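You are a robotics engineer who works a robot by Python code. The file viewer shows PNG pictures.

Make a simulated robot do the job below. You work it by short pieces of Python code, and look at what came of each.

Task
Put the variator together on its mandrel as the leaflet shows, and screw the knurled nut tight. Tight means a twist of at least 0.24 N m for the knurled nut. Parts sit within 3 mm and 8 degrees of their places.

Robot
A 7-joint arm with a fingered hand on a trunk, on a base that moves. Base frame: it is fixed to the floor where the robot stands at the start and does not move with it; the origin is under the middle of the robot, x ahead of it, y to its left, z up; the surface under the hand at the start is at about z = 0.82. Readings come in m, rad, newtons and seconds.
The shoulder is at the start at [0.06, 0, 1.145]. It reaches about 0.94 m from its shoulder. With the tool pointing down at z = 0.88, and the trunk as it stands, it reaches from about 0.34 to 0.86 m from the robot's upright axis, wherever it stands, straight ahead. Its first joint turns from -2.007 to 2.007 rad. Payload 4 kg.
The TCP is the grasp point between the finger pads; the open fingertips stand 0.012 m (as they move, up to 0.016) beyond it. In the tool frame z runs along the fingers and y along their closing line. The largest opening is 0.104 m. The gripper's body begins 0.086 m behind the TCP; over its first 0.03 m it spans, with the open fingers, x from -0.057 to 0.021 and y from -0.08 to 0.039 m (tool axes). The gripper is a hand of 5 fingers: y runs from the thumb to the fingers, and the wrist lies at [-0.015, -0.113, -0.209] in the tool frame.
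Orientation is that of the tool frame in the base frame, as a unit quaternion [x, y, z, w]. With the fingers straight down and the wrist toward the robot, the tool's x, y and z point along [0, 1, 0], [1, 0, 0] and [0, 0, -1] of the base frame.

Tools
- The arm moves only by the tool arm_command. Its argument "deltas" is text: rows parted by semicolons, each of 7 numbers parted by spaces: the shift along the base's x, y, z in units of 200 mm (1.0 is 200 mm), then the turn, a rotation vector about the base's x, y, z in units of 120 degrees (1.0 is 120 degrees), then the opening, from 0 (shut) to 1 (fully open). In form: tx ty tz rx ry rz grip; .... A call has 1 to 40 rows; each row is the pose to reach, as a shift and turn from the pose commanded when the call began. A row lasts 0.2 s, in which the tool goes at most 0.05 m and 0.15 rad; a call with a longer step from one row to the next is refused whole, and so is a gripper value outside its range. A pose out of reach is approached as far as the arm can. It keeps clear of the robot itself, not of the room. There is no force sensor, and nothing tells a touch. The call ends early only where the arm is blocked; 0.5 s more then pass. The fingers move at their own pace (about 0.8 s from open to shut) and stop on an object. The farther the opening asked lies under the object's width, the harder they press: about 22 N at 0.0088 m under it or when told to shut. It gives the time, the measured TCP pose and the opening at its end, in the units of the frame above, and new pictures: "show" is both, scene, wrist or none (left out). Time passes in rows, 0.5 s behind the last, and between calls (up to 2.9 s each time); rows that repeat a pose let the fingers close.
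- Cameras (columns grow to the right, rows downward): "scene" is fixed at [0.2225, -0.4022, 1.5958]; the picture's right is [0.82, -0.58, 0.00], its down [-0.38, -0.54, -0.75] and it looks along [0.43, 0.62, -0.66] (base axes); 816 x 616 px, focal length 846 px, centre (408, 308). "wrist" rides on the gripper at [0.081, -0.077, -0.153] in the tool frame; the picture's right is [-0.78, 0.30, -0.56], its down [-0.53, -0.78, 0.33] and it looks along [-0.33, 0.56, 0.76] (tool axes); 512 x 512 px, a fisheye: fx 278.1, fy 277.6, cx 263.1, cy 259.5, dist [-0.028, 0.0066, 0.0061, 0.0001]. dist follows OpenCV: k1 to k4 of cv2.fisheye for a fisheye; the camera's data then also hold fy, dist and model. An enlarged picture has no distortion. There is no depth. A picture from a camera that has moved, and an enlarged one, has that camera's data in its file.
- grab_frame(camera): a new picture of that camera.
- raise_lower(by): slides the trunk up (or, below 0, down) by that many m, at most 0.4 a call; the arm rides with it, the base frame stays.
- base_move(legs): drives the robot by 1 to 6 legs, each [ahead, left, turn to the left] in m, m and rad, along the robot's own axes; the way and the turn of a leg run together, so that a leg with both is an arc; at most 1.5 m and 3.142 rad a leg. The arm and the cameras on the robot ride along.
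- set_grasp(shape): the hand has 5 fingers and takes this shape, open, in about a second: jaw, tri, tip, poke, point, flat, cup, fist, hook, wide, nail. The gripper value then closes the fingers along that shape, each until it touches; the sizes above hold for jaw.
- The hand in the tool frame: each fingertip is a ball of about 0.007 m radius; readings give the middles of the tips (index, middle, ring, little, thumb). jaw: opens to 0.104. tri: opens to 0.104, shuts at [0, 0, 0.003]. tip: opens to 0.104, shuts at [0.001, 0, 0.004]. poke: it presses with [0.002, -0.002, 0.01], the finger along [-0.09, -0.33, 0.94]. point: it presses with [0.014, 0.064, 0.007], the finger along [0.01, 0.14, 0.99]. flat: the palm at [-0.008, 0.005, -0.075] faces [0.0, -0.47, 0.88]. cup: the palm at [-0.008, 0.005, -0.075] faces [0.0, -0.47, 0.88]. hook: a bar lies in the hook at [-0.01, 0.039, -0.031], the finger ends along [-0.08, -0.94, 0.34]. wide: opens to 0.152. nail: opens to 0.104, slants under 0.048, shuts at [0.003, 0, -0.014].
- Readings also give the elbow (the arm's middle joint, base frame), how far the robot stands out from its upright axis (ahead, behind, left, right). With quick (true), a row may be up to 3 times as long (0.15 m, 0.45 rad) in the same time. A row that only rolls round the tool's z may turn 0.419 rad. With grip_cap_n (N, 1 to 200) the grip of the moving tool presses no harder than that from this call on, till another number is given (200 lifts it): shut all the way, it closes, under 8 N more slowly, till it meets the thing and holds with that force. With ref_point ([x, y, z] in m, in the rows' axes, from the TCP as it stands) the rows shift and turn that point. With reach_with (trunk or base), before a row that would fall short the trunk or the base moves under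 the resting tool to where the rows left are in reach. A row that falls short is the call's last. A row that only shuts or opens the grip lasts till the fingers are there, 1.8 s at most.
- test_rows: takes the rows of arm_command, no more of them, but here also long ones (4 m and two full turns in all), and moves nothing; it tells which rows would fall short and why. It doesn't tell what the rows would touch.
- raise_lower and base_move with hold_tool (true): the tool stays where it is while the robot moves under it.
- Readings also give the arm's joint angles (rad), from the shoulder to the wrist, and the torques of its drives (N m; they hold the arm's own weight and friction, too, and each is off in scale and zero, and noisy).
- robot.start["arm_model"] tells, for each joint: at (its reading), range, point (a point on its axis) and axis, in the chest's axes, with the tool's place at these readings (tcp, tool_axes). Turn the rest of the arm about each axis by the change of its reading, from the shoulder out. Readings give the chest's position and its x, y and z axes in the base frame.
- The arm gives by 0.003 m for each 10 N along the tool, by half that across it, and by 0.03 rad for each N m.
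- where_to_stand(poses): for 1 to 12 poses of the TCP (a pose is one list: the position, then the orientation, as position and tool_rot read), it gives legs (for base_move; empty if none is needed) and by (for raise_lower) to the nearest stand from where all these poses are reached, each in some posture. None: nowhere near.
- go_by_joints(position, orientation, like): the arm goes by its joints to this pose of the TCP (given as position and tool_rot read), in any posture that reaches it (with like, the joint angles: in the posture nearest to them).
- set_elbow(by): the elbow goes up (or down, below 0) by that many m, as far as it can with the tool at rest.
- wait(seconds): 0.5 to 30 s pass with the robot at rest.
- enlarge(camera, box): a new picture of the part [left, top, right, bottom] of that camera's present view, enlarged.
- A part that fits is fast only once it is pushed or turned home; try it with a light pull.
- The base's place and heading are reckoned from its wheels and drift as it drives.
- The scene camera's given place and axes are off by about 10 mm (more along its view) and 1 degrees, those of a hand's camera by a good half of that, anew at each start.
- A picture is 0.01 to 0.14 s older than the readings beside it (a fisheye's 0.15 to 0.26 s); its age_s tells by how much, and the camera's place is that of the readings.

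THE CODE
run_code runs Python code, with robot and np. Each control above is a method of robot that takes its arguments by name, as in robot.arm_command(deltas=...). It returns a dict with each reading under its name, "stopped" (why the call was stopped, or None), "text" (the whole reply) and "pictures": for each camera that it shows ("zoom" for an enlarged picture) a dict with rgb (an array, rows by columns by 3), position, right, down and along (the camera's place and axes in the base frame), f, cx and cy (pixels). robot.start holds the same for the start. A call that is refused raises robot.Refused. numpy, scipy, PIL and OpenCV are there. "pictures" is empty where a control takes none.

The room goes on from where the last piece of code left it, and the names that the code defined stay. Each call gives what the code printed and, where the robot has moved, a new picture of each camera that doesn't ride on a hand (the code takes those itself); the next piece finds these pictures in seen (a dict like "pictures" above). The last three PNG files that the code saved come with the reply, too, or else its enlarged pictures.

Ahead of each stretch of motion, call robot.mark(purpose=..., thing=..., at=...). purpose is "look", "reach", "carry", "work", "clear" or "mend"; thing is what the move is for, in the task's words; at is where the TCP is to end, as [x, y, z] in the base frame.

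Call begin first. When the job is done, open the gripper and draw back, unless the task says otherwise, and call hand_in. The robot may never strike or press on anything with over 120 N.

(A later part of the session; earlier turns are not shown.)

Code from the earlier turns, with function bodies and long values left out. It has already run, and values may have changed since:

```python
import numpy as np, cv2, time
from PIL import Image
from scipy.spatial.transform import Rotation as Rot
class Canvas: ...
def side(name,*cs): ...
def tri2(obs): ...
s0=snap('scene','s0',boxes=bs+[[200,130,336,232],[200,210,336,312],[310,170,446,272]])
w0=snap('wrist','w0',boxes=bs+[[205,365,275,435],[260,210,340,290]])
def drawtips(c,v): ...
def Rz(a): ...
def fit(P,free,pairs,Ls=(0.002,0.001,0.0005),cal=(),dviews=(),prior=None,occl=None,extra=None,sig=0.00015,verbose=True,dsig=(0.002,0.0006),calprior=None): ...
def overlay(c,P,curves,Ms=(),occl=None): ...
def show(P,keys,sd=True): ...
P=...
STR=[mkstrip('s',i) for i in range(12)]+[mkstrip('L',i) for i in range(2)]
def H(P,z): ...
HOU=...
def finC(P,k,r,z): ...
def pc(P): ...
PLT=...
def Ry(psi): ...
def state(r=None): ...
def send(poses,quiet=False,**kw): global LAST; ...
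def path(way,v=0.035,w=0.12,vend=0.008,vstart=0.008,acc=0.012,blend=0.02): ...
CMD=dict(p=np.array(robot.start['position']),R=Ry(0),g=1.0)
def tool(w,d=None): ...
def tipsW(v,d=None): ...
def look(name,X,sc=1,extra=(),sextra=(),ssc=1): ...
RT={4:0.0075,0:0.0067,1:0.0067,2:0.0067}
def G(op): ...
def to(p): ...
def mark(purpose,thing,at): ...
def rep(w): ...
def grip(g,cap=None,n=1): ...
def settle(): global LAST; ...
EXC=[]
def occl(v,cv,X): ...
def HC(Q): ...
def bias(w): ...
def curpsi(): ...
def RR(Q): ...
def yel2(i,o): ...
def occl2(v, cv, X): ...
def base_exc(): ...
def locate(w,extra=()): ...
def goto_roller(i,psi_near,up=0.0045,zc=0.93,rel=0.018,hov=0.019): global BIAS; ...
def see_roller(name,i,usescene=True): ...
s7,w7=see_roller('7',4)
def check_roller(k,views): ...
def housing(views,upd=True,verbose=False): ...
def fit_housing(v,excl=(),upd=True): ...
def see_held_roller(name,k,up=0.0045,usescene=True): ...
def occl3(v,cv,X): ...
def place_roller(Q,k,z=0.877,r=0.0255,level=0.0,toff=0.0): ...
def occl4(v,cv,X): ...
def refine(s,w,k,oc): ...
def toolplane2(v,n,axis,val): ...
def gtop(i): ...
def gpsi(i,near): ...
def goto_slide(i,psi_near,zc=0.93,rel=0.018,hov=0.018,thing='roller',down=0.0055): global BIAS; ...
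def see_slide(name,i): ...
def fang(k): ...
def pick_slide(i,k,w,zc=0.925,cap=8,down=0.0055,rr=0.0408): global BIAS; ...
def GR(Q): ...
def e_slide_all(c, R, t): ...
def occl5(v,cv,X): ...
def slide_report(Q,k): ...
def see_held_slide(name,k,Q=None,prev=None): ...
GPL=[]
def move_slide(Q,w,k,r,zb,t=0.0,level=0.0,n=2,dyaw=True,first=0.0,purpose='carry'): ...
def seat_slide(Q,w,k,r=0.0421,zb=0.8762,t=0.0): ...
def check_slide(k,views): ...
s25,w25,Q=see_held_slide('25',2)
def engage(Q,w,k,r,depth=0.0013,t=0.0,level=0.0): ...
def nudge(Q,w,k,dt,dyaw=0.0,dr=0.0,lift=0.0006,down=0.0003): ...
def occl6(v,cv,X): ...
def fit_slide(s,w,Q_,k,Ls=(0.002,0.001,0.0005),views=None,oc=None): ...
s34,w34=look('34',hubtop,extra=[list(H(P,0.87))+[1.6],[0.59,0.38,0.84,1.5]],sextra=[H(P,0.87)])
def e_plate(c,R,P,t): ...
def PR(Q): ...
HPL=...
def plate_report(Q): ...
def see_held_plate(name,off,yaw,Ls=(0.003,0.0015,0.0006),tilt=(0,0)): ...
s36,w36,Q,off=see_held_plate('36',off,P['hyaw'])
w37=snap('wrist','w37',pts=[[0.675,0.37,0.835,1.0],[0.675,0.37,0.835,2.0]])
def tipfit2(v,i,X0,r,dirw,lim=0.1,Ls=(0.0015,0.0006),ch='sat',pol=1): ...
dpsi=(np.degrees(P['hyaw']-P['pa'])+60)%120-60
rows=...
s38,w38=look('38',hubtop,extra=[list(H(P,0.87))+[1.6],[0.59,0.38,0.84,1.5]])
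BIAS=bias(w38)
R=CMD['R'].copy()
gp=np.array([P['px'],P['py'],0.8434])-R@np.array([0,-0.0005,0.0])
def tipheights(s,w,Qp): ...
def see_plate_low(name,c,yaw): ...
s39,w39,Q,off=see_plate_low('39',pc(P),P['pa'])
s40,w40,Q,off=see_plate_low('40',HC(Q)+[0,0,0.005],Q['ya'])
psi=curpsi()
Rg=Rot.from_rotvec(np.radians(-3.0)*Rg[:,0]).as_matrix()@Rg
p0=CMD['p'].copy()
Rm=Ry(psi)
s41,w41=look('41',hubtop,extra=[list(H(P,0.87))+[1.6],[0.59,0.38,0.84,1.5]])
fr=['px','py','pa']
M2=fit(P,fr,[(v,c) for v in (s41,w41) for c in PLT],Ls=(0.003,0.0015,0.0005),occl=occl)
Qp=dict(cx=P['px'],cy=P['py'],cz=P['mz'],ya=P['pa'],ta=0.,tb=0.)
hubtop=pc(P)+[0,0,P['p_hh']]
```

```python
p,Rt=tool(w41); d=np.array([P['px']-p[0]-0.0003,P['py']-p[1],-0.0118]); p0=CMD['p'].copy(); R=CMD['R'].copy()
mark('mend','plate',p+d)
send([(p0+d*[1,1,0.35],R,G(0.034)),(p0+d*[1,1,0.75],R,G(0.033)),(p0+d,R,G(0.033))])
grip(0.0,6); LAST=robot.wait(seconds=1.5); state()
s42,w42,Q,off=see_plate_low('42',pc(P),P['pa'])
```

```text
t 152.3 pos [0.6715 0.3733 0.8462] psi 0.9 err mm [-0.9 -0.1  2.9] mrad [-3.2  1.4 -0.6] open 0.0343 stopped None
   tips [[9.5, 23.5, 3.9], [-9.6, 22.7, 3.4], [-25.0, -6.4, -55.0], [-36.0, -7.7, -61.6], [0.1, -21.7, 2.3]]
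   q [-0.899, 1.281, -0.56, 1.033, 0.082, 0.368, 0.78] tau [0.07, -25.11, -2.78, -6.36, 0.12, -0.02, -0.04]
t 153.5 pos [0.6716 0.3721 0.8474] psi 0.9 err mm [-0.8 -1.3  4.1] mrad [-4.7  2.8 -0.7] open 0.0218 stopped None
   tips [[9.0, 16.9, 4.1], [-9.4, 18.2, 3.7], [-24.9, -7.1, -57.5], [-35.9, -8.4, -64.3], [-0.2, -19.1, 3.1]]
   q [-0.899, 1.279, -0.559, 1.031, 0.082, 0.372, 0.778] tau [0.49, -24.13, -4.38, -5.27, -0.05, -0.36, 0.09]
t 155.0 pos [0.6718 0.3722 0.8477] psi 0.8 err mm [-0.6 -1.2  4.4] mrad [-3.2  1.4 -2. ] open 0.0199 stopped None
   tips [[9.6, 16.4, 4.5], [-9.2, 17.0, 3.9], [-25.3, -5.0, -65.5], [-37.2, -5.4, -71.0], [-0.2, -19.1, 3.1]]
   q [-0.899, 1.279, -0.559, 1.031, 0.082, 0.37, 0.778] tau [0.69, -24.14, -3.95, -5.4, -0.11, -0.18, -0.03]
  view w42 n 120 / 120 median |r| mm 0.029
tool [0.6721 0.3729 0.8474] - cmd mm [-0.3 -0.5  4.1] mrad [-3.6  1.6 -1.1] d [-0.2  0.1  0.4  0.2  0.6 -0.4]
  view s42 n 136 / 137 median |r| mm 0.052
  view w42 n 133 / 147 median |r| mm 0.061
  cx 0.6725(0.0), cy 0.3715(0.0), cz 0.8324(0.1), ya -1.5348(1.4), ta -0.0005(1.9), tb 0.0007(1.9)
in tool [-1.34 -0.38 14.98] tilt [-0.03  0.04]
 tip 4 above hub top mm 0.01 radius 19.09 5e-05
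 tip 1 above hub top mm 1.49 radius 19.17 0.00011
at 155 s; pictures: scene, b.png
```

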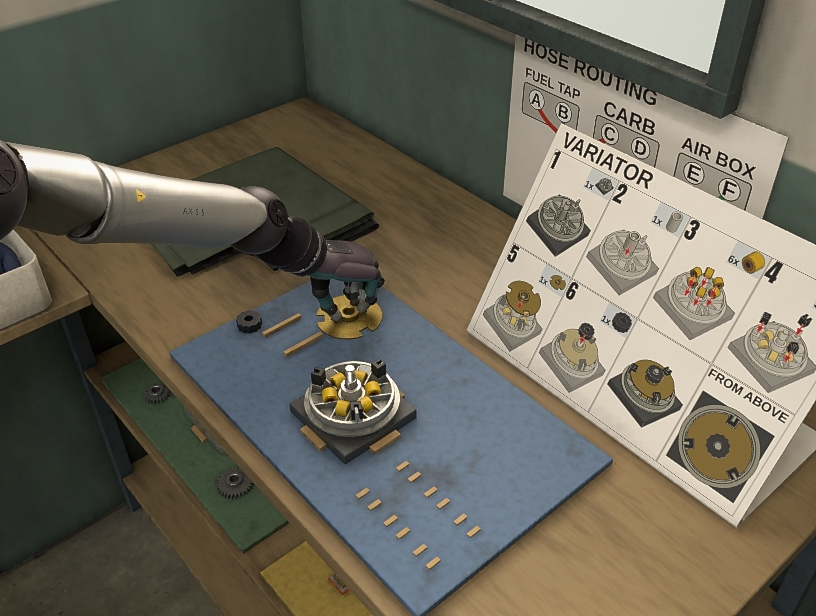

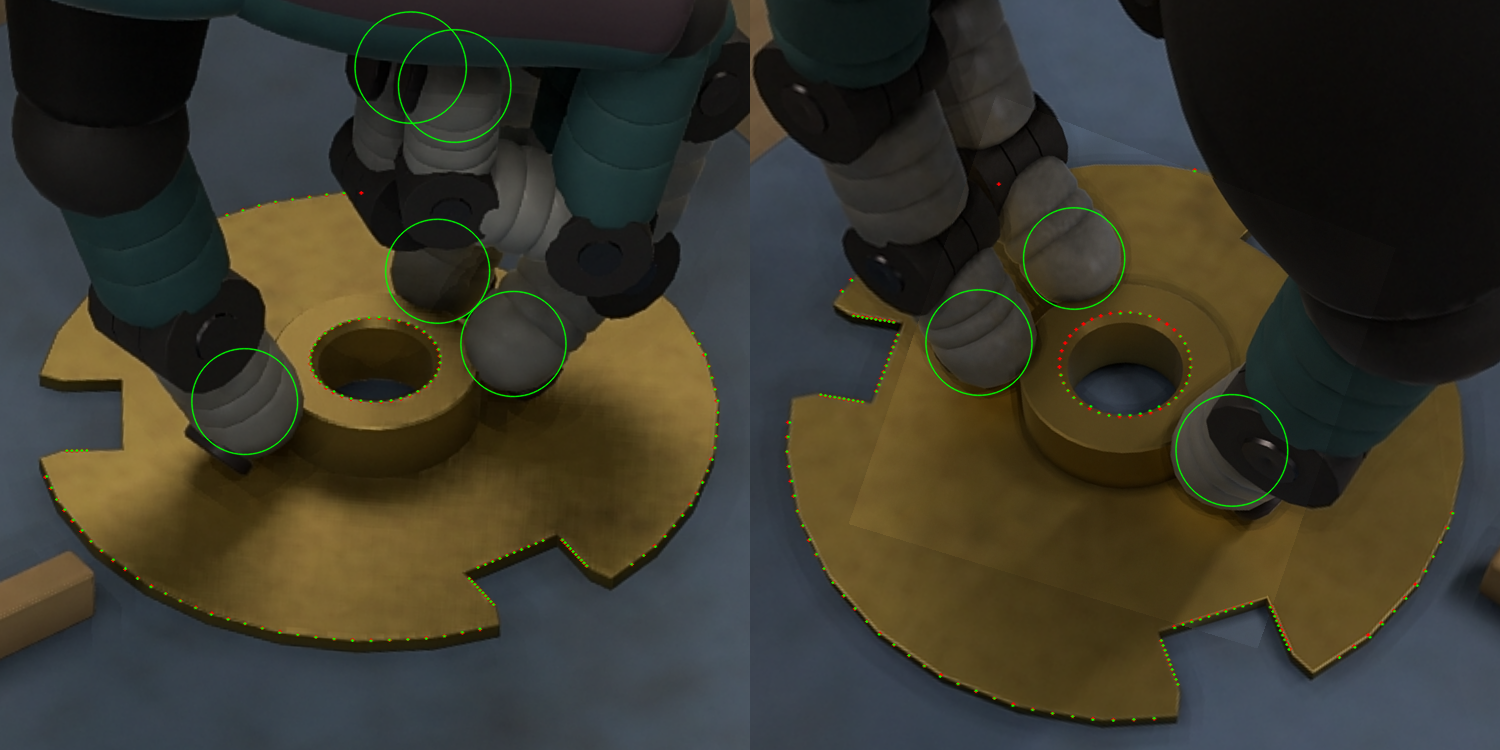

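```python
def sideview(v,xplane,y0,z0,half=0.02,size=400,gamma=0.55):
    w=v if v.kind=='wrist' else v.w; p,R=tool(w); g=(np.arange(size)+.5-size/2)*2*half/size
    yy,zz=np.meshgrid(y0+g,z0+g); X=p+np.stack([np.full_like(yy,xplane),yy,zz],-1)@R.T
    im=np.nan_to_num(v.sample(v.proj(X))); im=np.ascontiguousarray((255*np.clip(im/np.percentile(im,99.5),0,1)**gamma).astype(np.uint8))
    for z in np.arange(-0.02,0.03,0.005):
        r=int((z-z0)/(2*half)*size+size/2); cv2.line(im,(0,r),(size,r),(0,255,0) if abs(z-0.01)<1e-6 else (255,255,0),1)
    for y in np.arange(-0.08,0.08,0.01):
        c=int((y-y0)/(2*half)*size+size/2); cv2.line(im,(c,0),(c,10),(255,0,0),2); cv2.putText(im,'%d'%round(y*1e3),(c-10,25),0,0.45,(255,0,0))
    return im
rows=[np.concatenate([sideview(v,0.0045,v.tips[4][1]-0.003,0.001,0.016,380) for v in (w0,w34,w7,w25)],1),
      np.concatenate([sideview(v,-0.0045,v.tips[4][1]-0.003,0.001,0.016,380) for v in (s0,s34,s7,s25)],1)]
Image.fromarray(np.concatenate(rows)).save('a.png')
print([v.tips[4] for v in (w0,w34,w7,w25)])
Image.fromarray(np.concatenate([sideview(v,x,v.tips[i][1]+0.003,0.001,0.016,380) for v,i,x in ((s34,1,-0.0135),(s42,1,-0.0135),(s39,1,-0.0135),(s36,1,-0.0135))],1)).save('b.png')
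```

```text
[array([-0.0003, -0.0592,  0.0015]), array([ 0.    , -0.028 ,  0.0035]), array([-0.0009, -0.0196,  0.0026]), array([-0.0003, -0.0136,  0.0026])]
at 155 s; pictures: a.png, b.png
```

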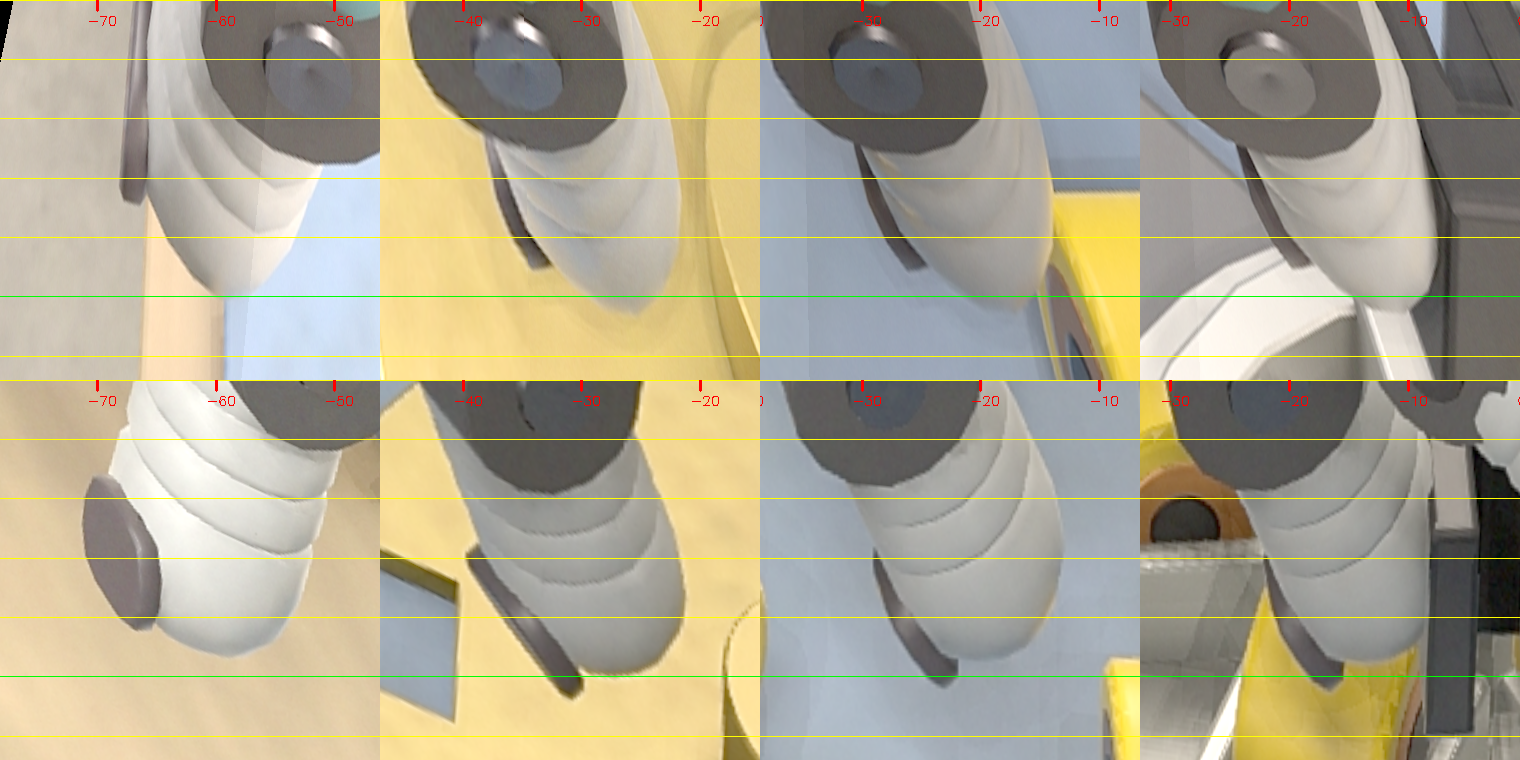

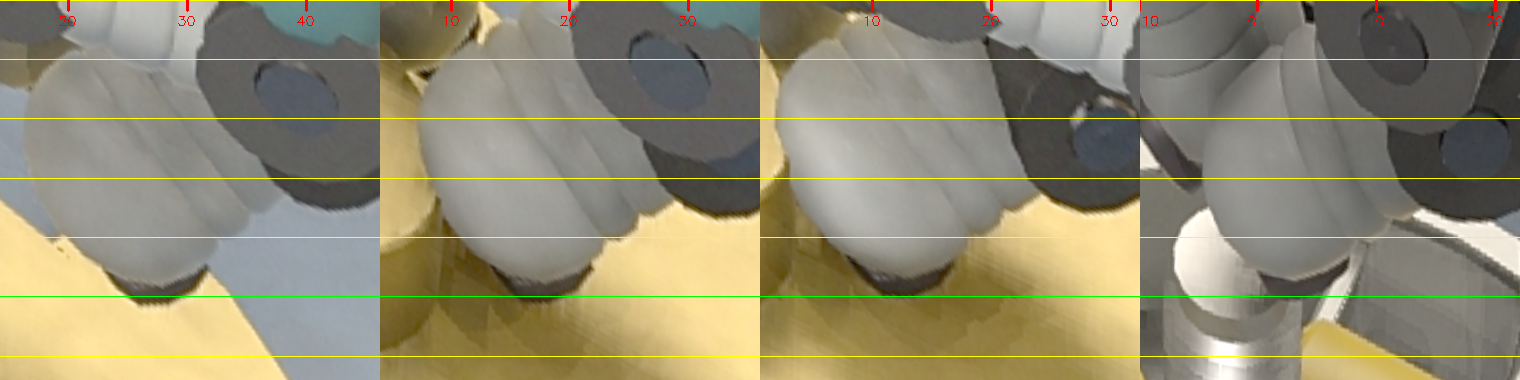

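```python
psi=curpsi(); Rg=Ry(psi); Rg=Rot.from_rotvec(np.radians(0.5)*Rg[:,0]).as_matrix()@Rg
p0=CMD['p'].copy(); mark('mend','plate',[P['px'],P['py'],0.8458])
pt=p0+[0.0003,-0.0006,-0.0012]
send([(p0+[0,0,0.0012],CMD['R'],G(0.031))]+[(p0+[0,0,0.0012],Rg,G(0.031))]+[(pt,Rg,G(0.031))])
grip(0.0,5); LAST=robot.wait(seconds=1.5); state()
s43,w43,Q,off=see_plate_low('43',pc(P),P['pa'])
```

```text
t 156.2 pos [0.6719 0.3708 0.8468] psi 0.8 err mm [-0.8 -2.   4.7] mrad [-2.8 -0.3 -2. ] open 0.0307 stopped None
   tips [[9.1, 21.0, 4.1], [-9.0, 21.6, 3.6], [-25.3, -5.0, -65.5], [-37.2, -5.4, -71.0], [-0.1, -24.3, 2.2]]
   q [-0.845, 1.276, -0.497, 0.981, 0.087, 0.438, 0.724] tau [0.13, -25.46, -3.12, -7.46, 0.02, -0.3, 0.0]
t 157.0 pos [0.6714 0.3726 0.8466] psi 0.9 err mm [-1.3 -0.2  4.5] mrad [-1.4  1.2 -0.6] open 0.0202 stopped None
   tips [[9.5, 16.4, 3.5], [-9.0, 18.1, 3.6], [-25.6, -7.0, -54.0], [-36.2, -8.3, -61.7], [0.0, -21.4, 3.4]]
   q [-0.843, 1.276, -0.496, 0.977, 0.087, 0.443, 0.721] tau [-0.57, -24.59, -2.63, -5.79, 0.03, -0.03, 0.11]
t 158.5 pos [0.6724 0.3726 0.8456] psi 0.9 err mm [-0.3 -0.2  3.5] mrad [-1.4  1.2 -0.6] open 0.021 stopped None
   tips [[8.4, 16.5, 4.2], [-9.2, 17.3, 4.2], [-24.8, -6.5, -63.5], [-35.6, -7.0, -68.9], [-0.3, -20.1, 2.7]]
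   q [-0.845, 1.276, -0.496, 0.979, 0.087, 0.442, 0.721] tau [0.28, -25.55, -3.2, -6.47, -0.01, -0.36, 0.06]
  view w43 n 120 / 120 median |r| mm 0.025
tool [0.6726 0.3718 0.8459] - cmd mm [-0.  -1.   3.8] mrad [-1.2  2.   0.1] d [-0.3  0.4  0.4  0.3 -0.4  0.5]
  view s43 n 137 / 138 median |r| mm 0.067
  view w43 n 130 / 144 median |r| mm 0.104
  cx 0.6724(0.0), cy 0.3716(0.0), cz 0.8324(0.1), ya -1.5334(1.4), ta -0.0003(2.0), tb 0.0015(2.1)
in tool [-0.25 -0.06 13.52] tilt [-0.02  0.08]
 tip 4 above hub top mm -0.17 radius 19.40 5e-05
 tip 1 above hub top mm -1.28 radius 19.76 3e-05
at 158 s; pictures: scene, b.png
```

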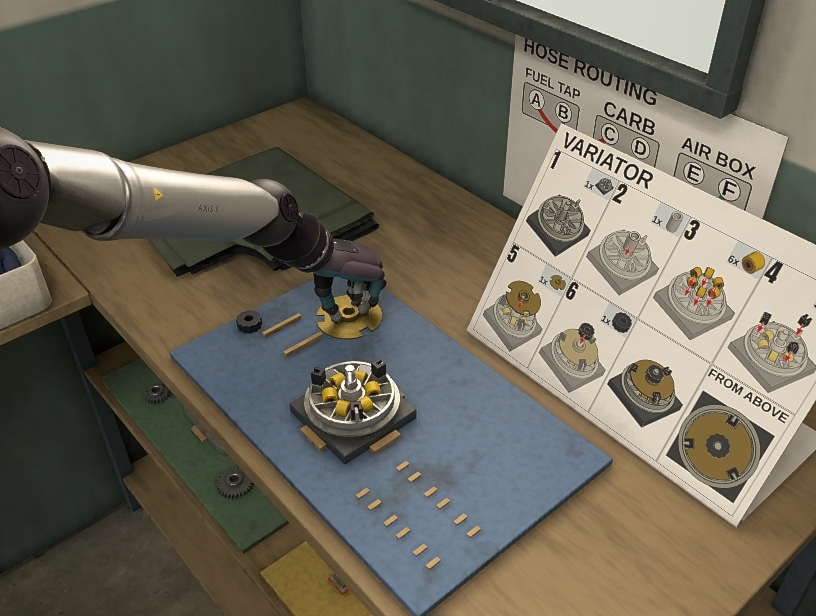

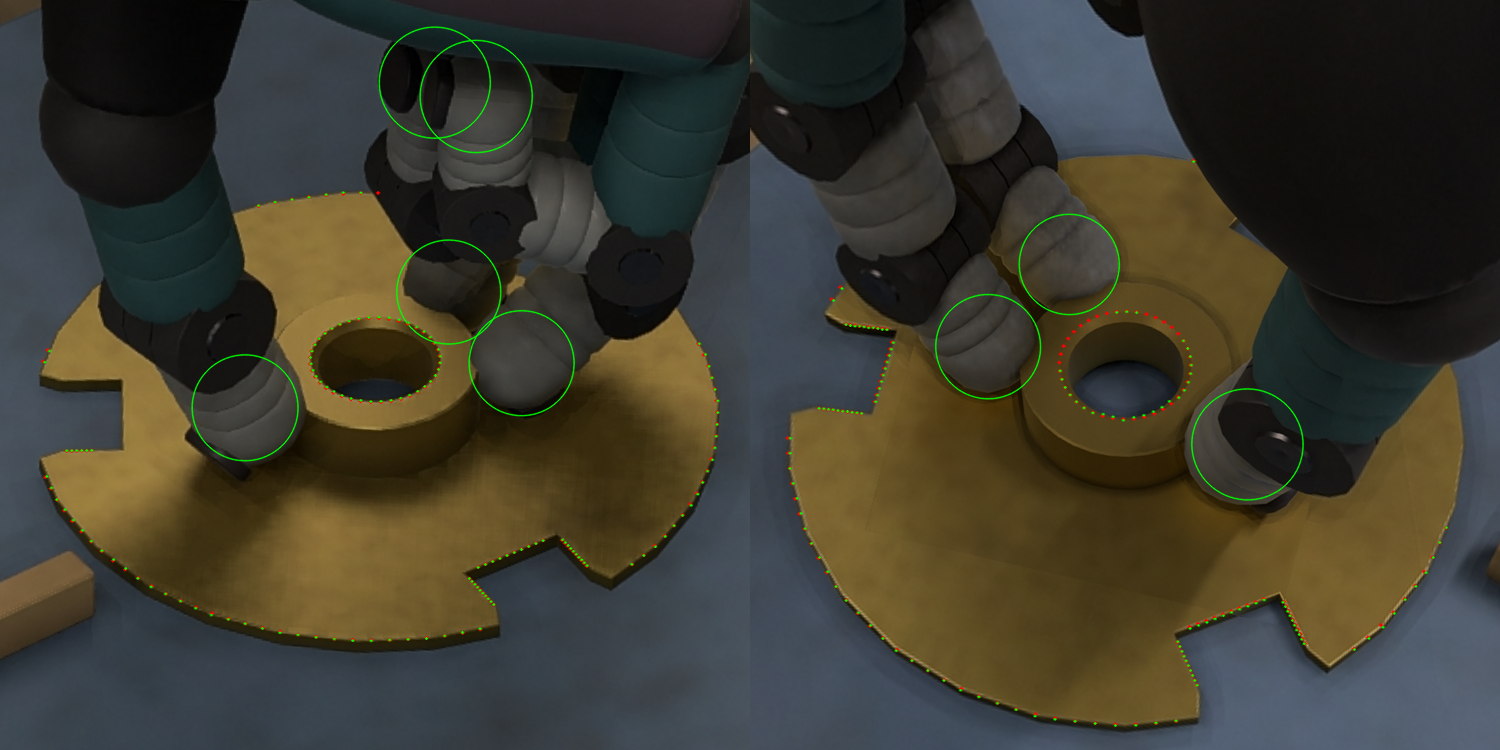

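```python
mark('mend','plate',tool(w43)[0]+[0,0,0.005])
p0=CMD['p'].copy(); R=CMD['R'].copy(); r=send([(p0+[0,0,z],R,0) for z in (0.003,0.007)]); settle(); state()
s44,w44,Q,off=see_plate_low('44',HC(Q)+[0,0,0.004],Q['ya'])
LAST=robot.wait(seconds=2.5); state()
s45,w45,Q,off=see_plate_low('45',HC(Q),Q['ya'])
```

```text
t 159.8 pos [0.6712 0.37   0.8511] psi 0.8 err mm [-1.5 -2.8  2. ] mrad [-2.8  2.6 -2. ] open 0.0218 stopped None
   tips [[8.4, 16.5, 4.2], [-9.2, 17.3, 4.2], [-25.3, -5.5, -64.0], [-36.5, -6.2, -70.2], [-0.3, -20.1, 2.7]]
   q [-0.845, 1.262, -0.496, 0.99, 0.086, 0.443, 0.717] tau [0.26, -30.6, -4.31, -9.18, -0.14, -0.61, 0.02]
t 160.3 pos [0.6714 0.3702 0.8516] psi 0.8 err mm [-1.3 -2.6  2.5] mrad [-2.8  2.6 -2. ] open 0.0218 stopped None
   tips [[8.4, 16.5, 4.2], [-9.2, 17.3, 4.2], [-25.3, -5.5, -64.0], [-36.5, -6.2, -70.2], [-0.3, -20.1, 2.7]]
   q [-0.845, 1.262, -0.496, 0.99, 0.086, 0.445, 0.717] tau [0.05, -30.3, -4.42, -8.57, -0.16, -0.69, 0.1]
  view w44 n 120 / 120 median |r| mm 0.032
tool [0.6728 0.3709 0.851 ] - cmd mm [ 0.1 -1.9  1.9] mrad [-2.9  2.8 -0.7] d [-0.1  0.2  0.6  0.3  0.   0. ]
  view s44 n 136 / 137 median |r| mm 0.071
  view w44 n 132 / 144 median |r| mm 0.138
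  cx 0.6728(0.0), cy 0.3706(0.0), cz 0.8374(0.1), ya -1.5394(1.4), ta -0.0190(1.9), tb 0.0162(2.1)
in tool [-0.26  0.15 13.54] tilt [-1.09  0.93]
 tip 4 above hub top mm -0.03 radius 19.44 8e-05
 tip 1 above hub top mm -0.37 radius 19.98 0.00042
t 162.8 pos [0.6714 0.3702 0.8515] psi 0.8 err mm [-1.3 -2.6  2.4] mrad [-2.8  2.6 -2. ] open 0.0218 stopped None
   tips [[8.4, 16.5, 4.2], [-9.2, 17.3, 4.2], [-25.3, -5.5, -64.0], [-36.5, -6.2, -70.2], [-0.3, -20.1, 2.7]]
   q [-0.845, 1.262, -0.496, 0.99, 0.086, 0.445, 0.717] tau [0.16, -30.22, -4.27, -8.94, -0.16, -0.65, 0.13]
  view w45 n 120 / 120 median |r| mm 0.026
tool [0.6728 0.371  0.8509] - cmd mm [ 0.1 -1.8  1.9] mrad [-2.9  2.8 -0.8] d [-0.1  0.2  0.6  0.3  0.1  0.1]
  view s45 n 136 / 137 median |r| mm 0.075
  view w45 n 131 / 144 median |r| mm 0.111
  cx 0.6728(0.0), cy 0.3706(0.0), cz 0.8373(0.1), ya -1.5395(1.4), ta -0.0191(1.9), tb 0.0157(2.1)
in tool [-0.29  0.15 13.63] tilt [-1.1  0.9]
 tip 4 above hub top mm -0.03 radius 19.43 5e-05
 tip 1 above hub top mm -1.18 radius 19.54 0.00017
at 163 s; pictures: scene, b.png
```

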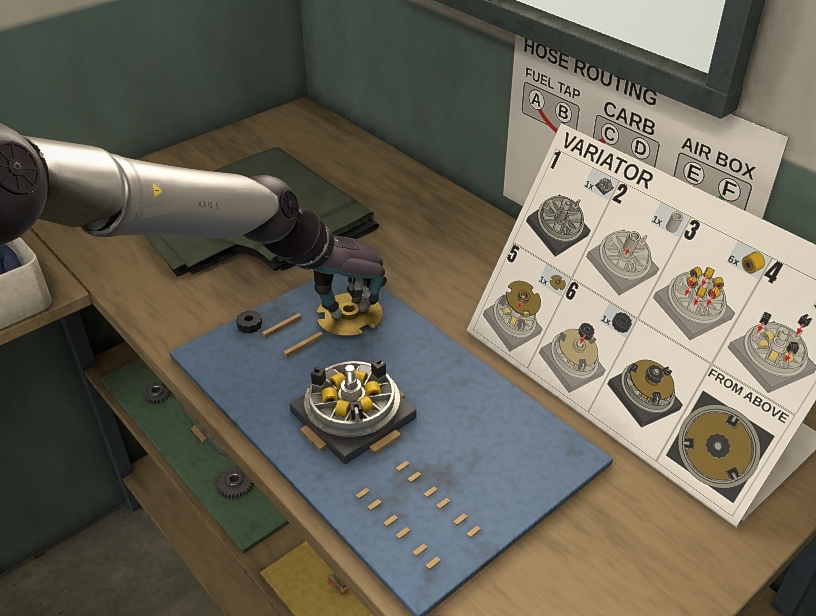

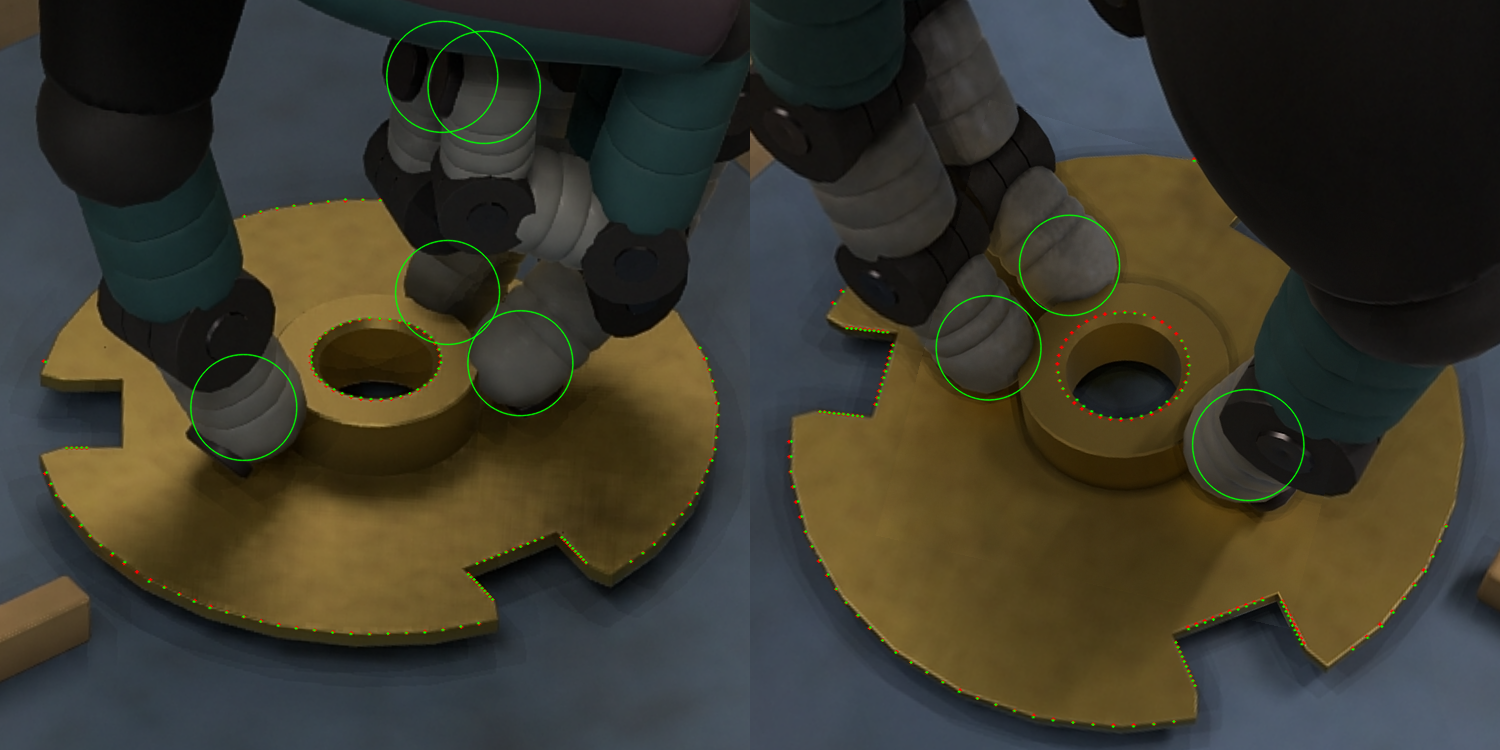

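```python
dpsi=(np.degrees(P['hyaw']-Q['ya'])+60)%120-60; print(dpsi)
p,Rt=tool(w45); R=CMD['R'].copy(); p0=CMD['p'].copy()
D=Rz(np.radians(dpsi))@Rot.from_rotvec([-Q['ta'],-Q['tb'],0]).as_matrix(); R2=D@R
Rm=Rot.from_rotvec(0.5*Rot.from_matrix(D).as_rotvec()).as_matrix()@R
BIAS=np.array([0.0,-0.0015,0.0019]); tg=H(P,P['man_z']+0.0035)-D@Rt@off
mark('carry','plate',H(P,0.898))
mid=0.45*tg+0.55*p; mid[2]=tg[2]+0.003
rows=path([(p0+[-0.003,-0.005,0.025],R,0),(to(mid),Rm,0),(to(tg+[0,0,0.006]),R2,0),(to(tg),R2,0)],v=0.022,blend=0.018,vend=0.003,vstart=0.004,acc=0.005)
print([np.round(r[0],3).tolist() for r in rows]); send(rows); settle()
s46,w46,Q,off=see_held_plate('46',off,P['hyaw'])
```

```text
-26.06337721183516
[[0.672, 0.372, 0.855], [0.67, 0.369, 0.865], [0.666, 0.362, 0.877], [0.659, 0.35, 0.89], [0.65, 0.335, 0.902], [0.642, 0.321, 0.914], [0.633, 0.306, 0.926], [0.623, 0.289, 0.931], [0.612, 0.271, 0.932], [0.602, 0.253, 0.932], [0.592, 0.237, 0.933], [0.585, 0.225, 0.933], [0.58, 0.217, 0.932], [0.58, 0.216, 0.928]]
t 166.7 pos [0.5795 0.2143 0.931 ] psi -24.9 err mm [-0.2 -1.6  3.5] mrad [ 2.8 -0.8  4. ] open 0.0222 stopped None
   tips [[8.4, 16.5, 4.2], [-9.2, 17.3, 4.2], [-25.3, -5.5, -64.0], [-36.5, -6.2, -70.2], [-0.3, -20.1, 2.7]]
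   q [-1.089, 0.922, -0.787, 1.662, 0.112, 0.372, 1.0] tau [0.62, -21.29, -5.82, -6.53, -0.1, -0.59, 0.08]
  view w46 n 226 / 226 median |r| mm 0.078
tool [0.579  0.2128 0.9304] - cmd mm [-0.7 -3.1  2.9] mrad [2.2 2.2 3.1] d [ 2.2 -1.2 -1.3 -0.5 -0.2  0.2]
  view s46 n 115 / 116 median |r| mm 0.05
  view w46 n 129 / 144 median |r| mm 0.061
  cx 0.5792(0.0), cy 0.2127(0.1), cz 0.9165(0.1), ya 0.1031(1.3), ta -0.0077(2.7), tb -0.0005(2.4)
plate centre mm [-0.66 -1.56] underside z 0.9165 yaw err 0.18 tilt [-0.44 -0.03]
in tool [-0.4  0.1 13.9]
at 167 s; pictures: scene, b.png
```

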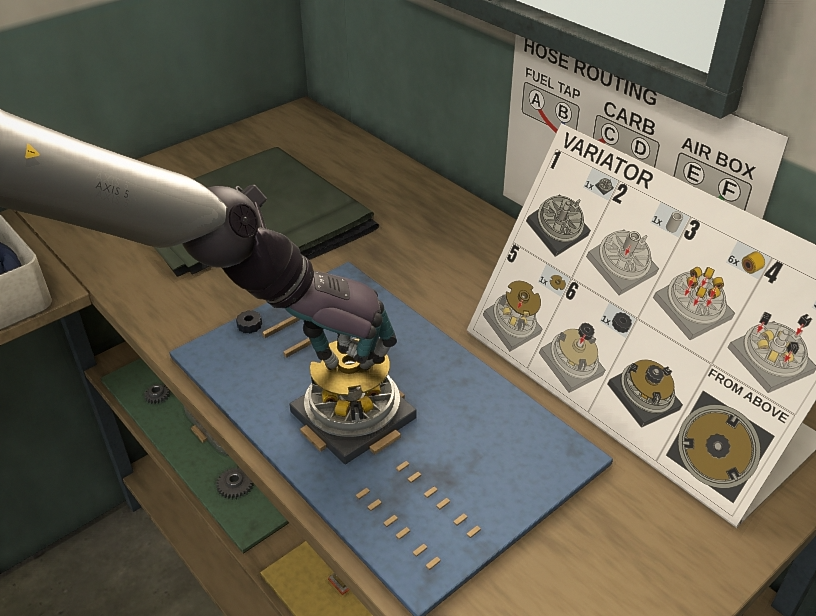

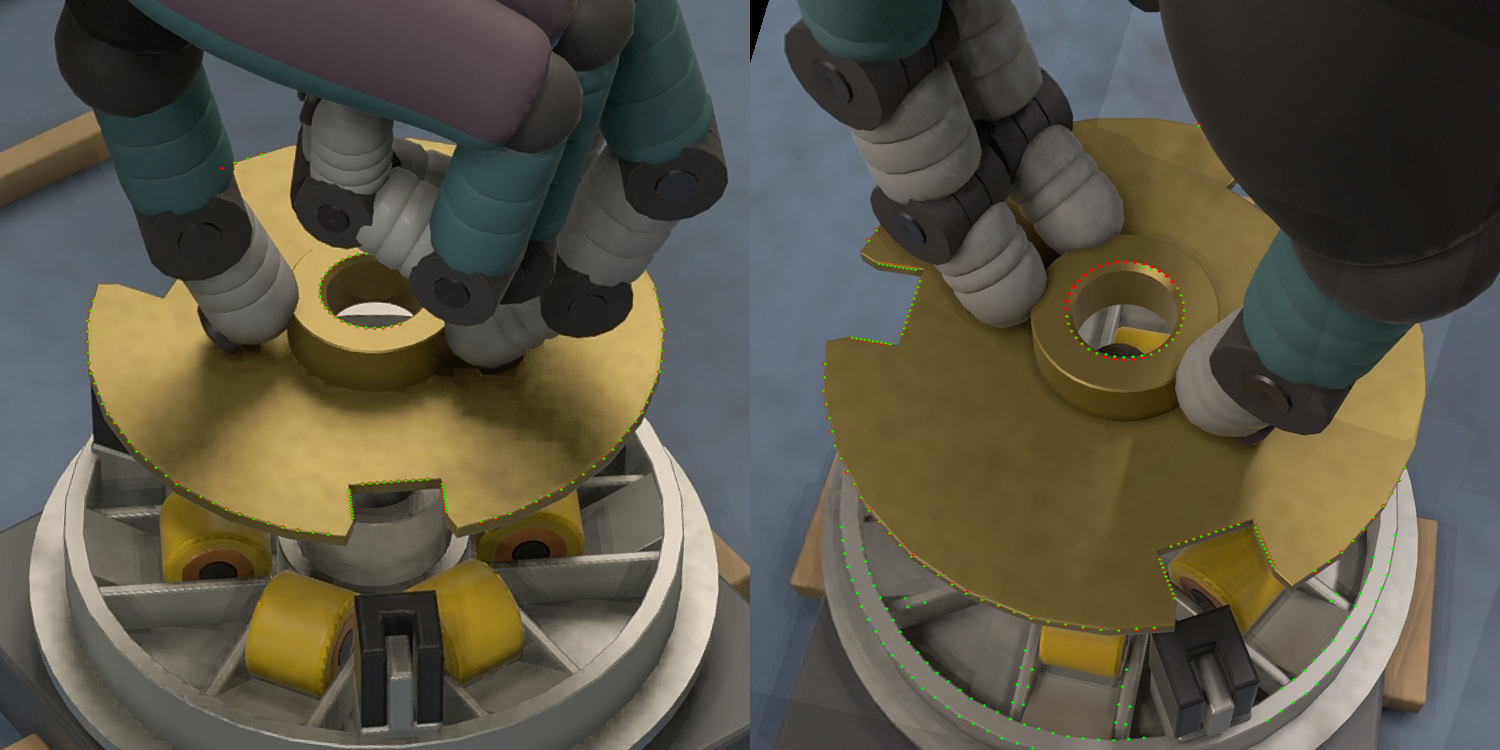

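```python
d=H(P,0.8962)-HC(Q); d[:2]*=0.85; p0=CMD['p'].copy(); R=CMD['R'].copy()
mark('carry','plate',H(P,0.898))
send([(p0+d*[1,1,f],R,0) for f in (0.05,0.2,0.42,0.66,0.88,1.0)]); settle()
s47,w47,Q,off=see_held_plate('47',off,Q['ya'],Ls=(0.002,0.001,0.0006),tilt=(Q['ta'],Q['tb']))
```

```text
t 168.7 pos [0.579  0.216  0.9101] psi -24.9 err mm [-1.2 -1.2  2.9] mrad [-0.4  4.3  4. ] open 0.0222 stopped None
   tips [[8.4, 16.5, 4.2], [-9.2, 17.3, 4.2], [-25.3, -5.5, -64.0], [-36.5, -6.2, -70.2], [-0.3, -20.1, 2.7]]
   q [-1.08, 0.969, -0.77, 1.653, 0.126, 0.342, 1.016] tau [0.32, -21.66, -6.14, -6.12, -0.05, -0.6, 0.09]
  view w47 n 206 / 228 median |r| mm 0.085
tool [0.5799 0.2152 0.9098] - cmd mm [-0.3 -2.   2.5] mrad [0.7 2.7 3.4] d [ 1.4 -0.6 -0.4  0.4  0.  -0.6]
  view s47 n 111 / 115 median |r| mm 0.061
  view w47 n 136 / 144 median |r| mm 0.046
  cx 0.5801(0.0), cy 0.2149(0.1), cz 0.8956(0.1), ya 0.1037(1.4), ta -0.0074(2.9), tb -0.0029(2.5)
plate centre mm [0.24 0.69] underside z 0.8956 yaw err 0.21 tilt [-0.43 -0.16]
in tool [-0.4  0.2 14.2]
at 169 s; pictures: scene, b.png
```

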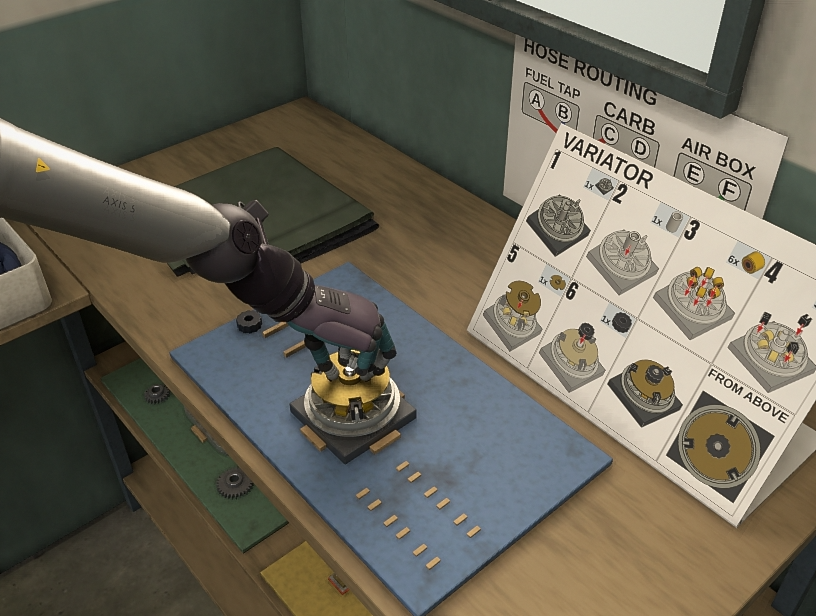

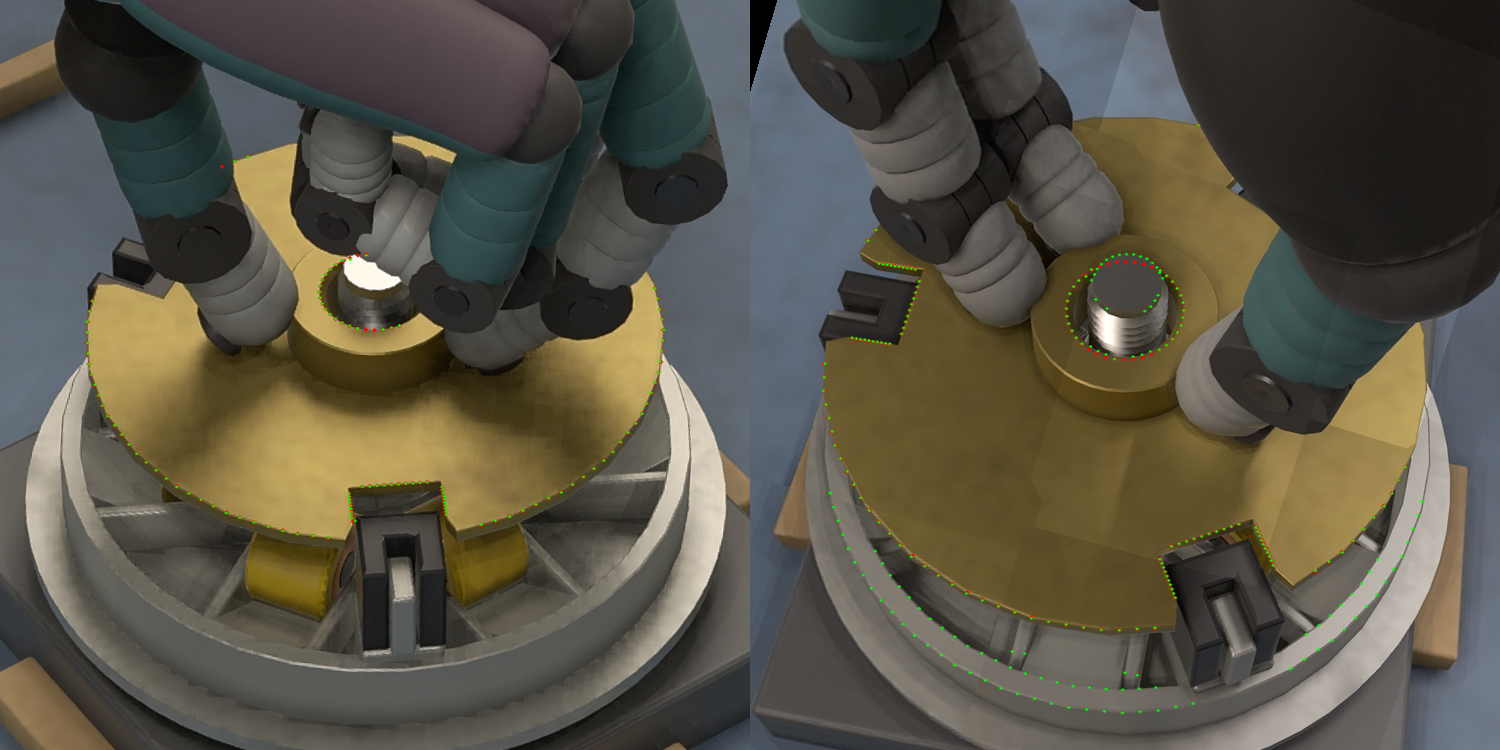

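```python
d=H(P,0.8920)+[0.0002,-0.0002,0]-HC(Q); p0=CMD['p'].copy(); R=Rz(np.radians(-0.25))@CMD['R']; print(d)
send([(p0+d*[1,1,f],R,0) for f in (0.0,0.4,1.0)]); settle()
s48,w48,Q,off=see_held_plate('48',off,Q['ya'],Ls=(0.002,0.001,0.0006),tilt=(Q['ta'],Q['tb']))
```

```text
[-3.88153602e-05 -8.86355332e-04 -3.56756986e-03]
t 170.1 pos [0.5792 0.2145 0.906 ] psi -25.4 err mm [-1.  -1.8  2.3] mrad [ 0.8  2.7 -0.5] open 0.0222 stopped None
   tips [[8.4, 16.5, 4.2], [-9.2, 17.3, 4.2], [-25.3, -5.5, -64.0], [-36.5, -6.2, -70.2], [-0.3, -20.1, 2.7]]
   q [-1.08, 0.979, -0.771, 1.653, 0.131, 0.342, 1.025] tau [0.34, -20.96, -6.02, -5.68, 0.04, -0.52, 0.07]
  view w48 n 199 / 231 median |r| mm 0.07
tool [0.5794 0.2135 0.9063] - cmd mm [-0.7 -2.8  2.7] mrad [ 0.9  2.7 -1. ] d [ 1.6  0.2 -0.2 -0.3 -0.7 -0.3]
  view s48 n 108 / 112 median |r| mm 0.063
  view w48 n 136 / 145 median |r| mm 0.071
  cx 0.5799(0.0), cy 0.2136(0.1), cz 0.8922(0.1), ya 0.0966(1.4), ta 0.0241(3.2), tb -0.0312(2.6)
plate centre mm [ 0.02 -0.64] underside z 0.8922 yaw err -0.19 tilt [ 1.38 -1.79]
in tool [-0.   0.3 14.2]
at 171 s; pictures: scene, b.png
```

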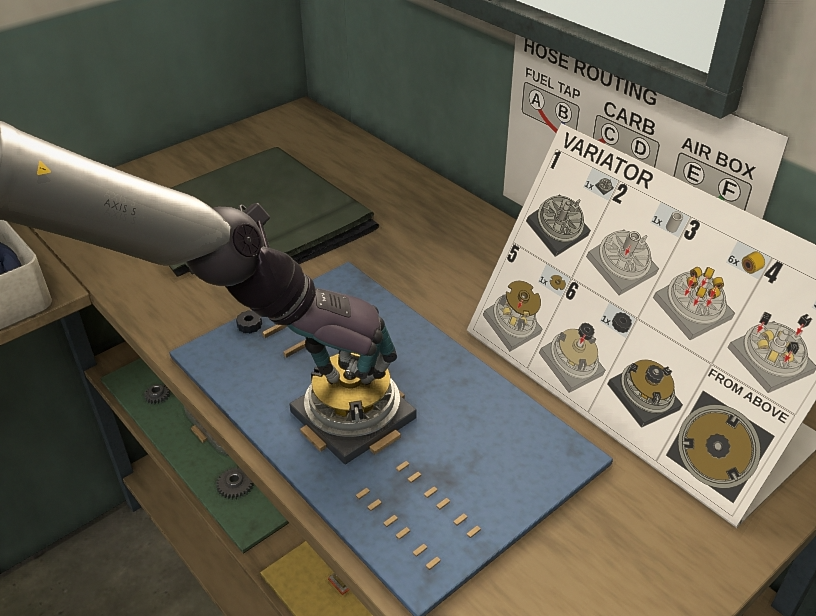

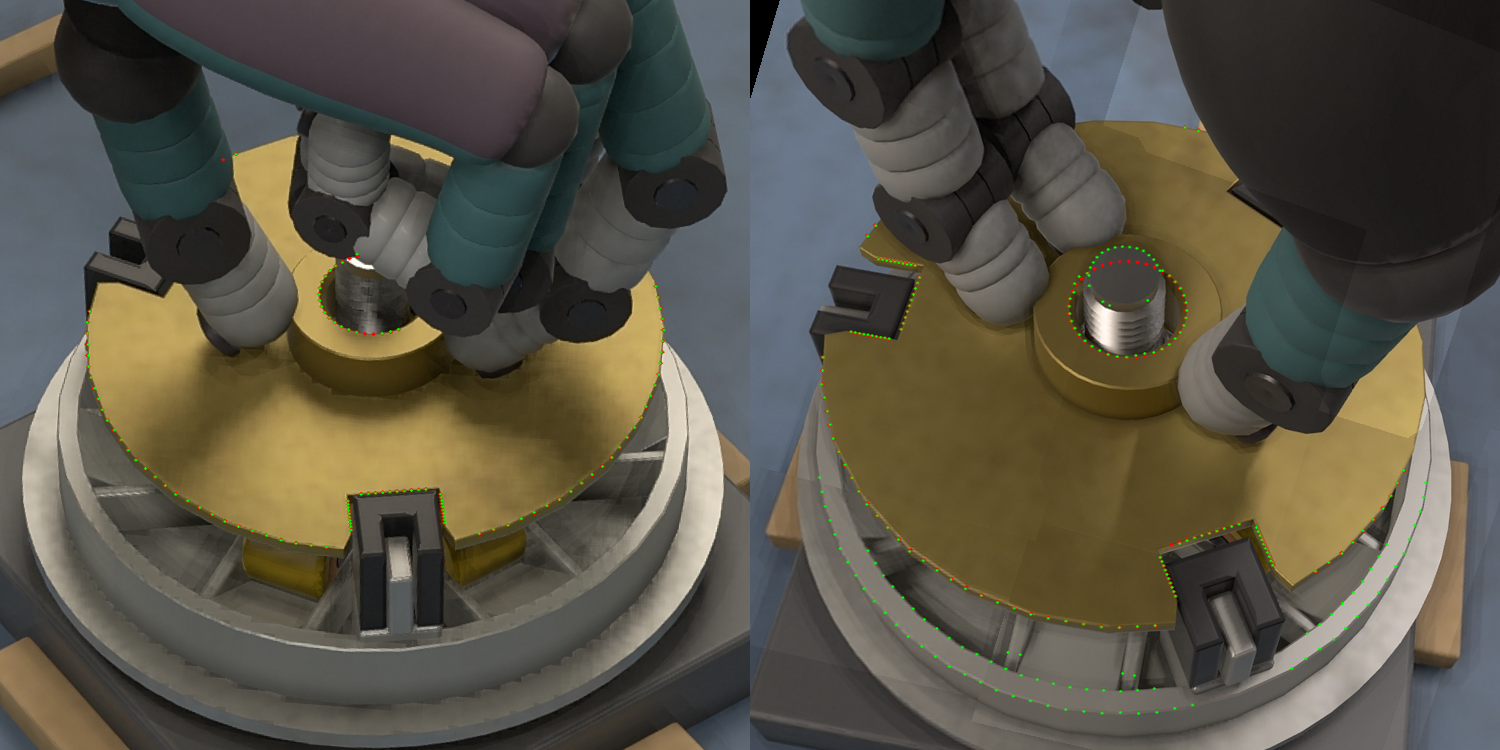

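```python
p0=CMD['p'].copy(); R=Rz(np.radians(0.15))@CMD['R']
send([(p0+[0,0.0005,0.0003],R,0),(p0+[0,0.0005,-0.0002],R,0)]); settle()
s49,w49,Q,off=see_held_plate('49',off,Q['ya'],Ls=(0.002,0.001,0.0006),tilt=(Q['ta']/2,Q['tb']/2))
```

```text
t 171.2 pos [0.5795 0.2153 0.9073] psi -25.4 err mm [-0.7 -1.5  3.8] mrad [-0.3  4.4 -3.2] open 0.0222 stopped None
   tips [[8.4, 16.5, 4.2], [-9.2, 17.3, 4.2], [-25.3, -5.5, -64.0], [-36.5, -6.2, -70.2], [-0.3, -20.1, 2.7]]
   q [-1.079, 0.981, -0.77, 1.648, 0.131, 0.344, 1.025] tau [0.73, -21.38, -6.3, -6.55, -0.05, -0.48, 0.1]
  view w49 n 197 / 228 median |r| mm 0.082
tool [0.5803 0.2145 0.9059] - cmd mm [ 0.1 -2.3  2.4] mrad [ 0.6  3.7 -3.6] d [ 1.6 -0.6 -0.2  0.3 -0.4 -0.7]
  view s49 n 113 / 115 median |r| mm 0.057
  view w49 n 131 / 144 median |r| mm 0.058
  cx 0.5802(0.0), cy 0.2141(0.1), cz 0.8918(0.1), ya 0.0988(1.3), ta -0.0157(3.0), tb 0.0032(2.5)
plate centre mm [ 0.41 -0.09] underside z 0.8918 yaw err -0.07 tilt [-0.9   0.18]
in tool [-0.6  0.1 14.1]
at 172 s; pictures: scene, b.png
```

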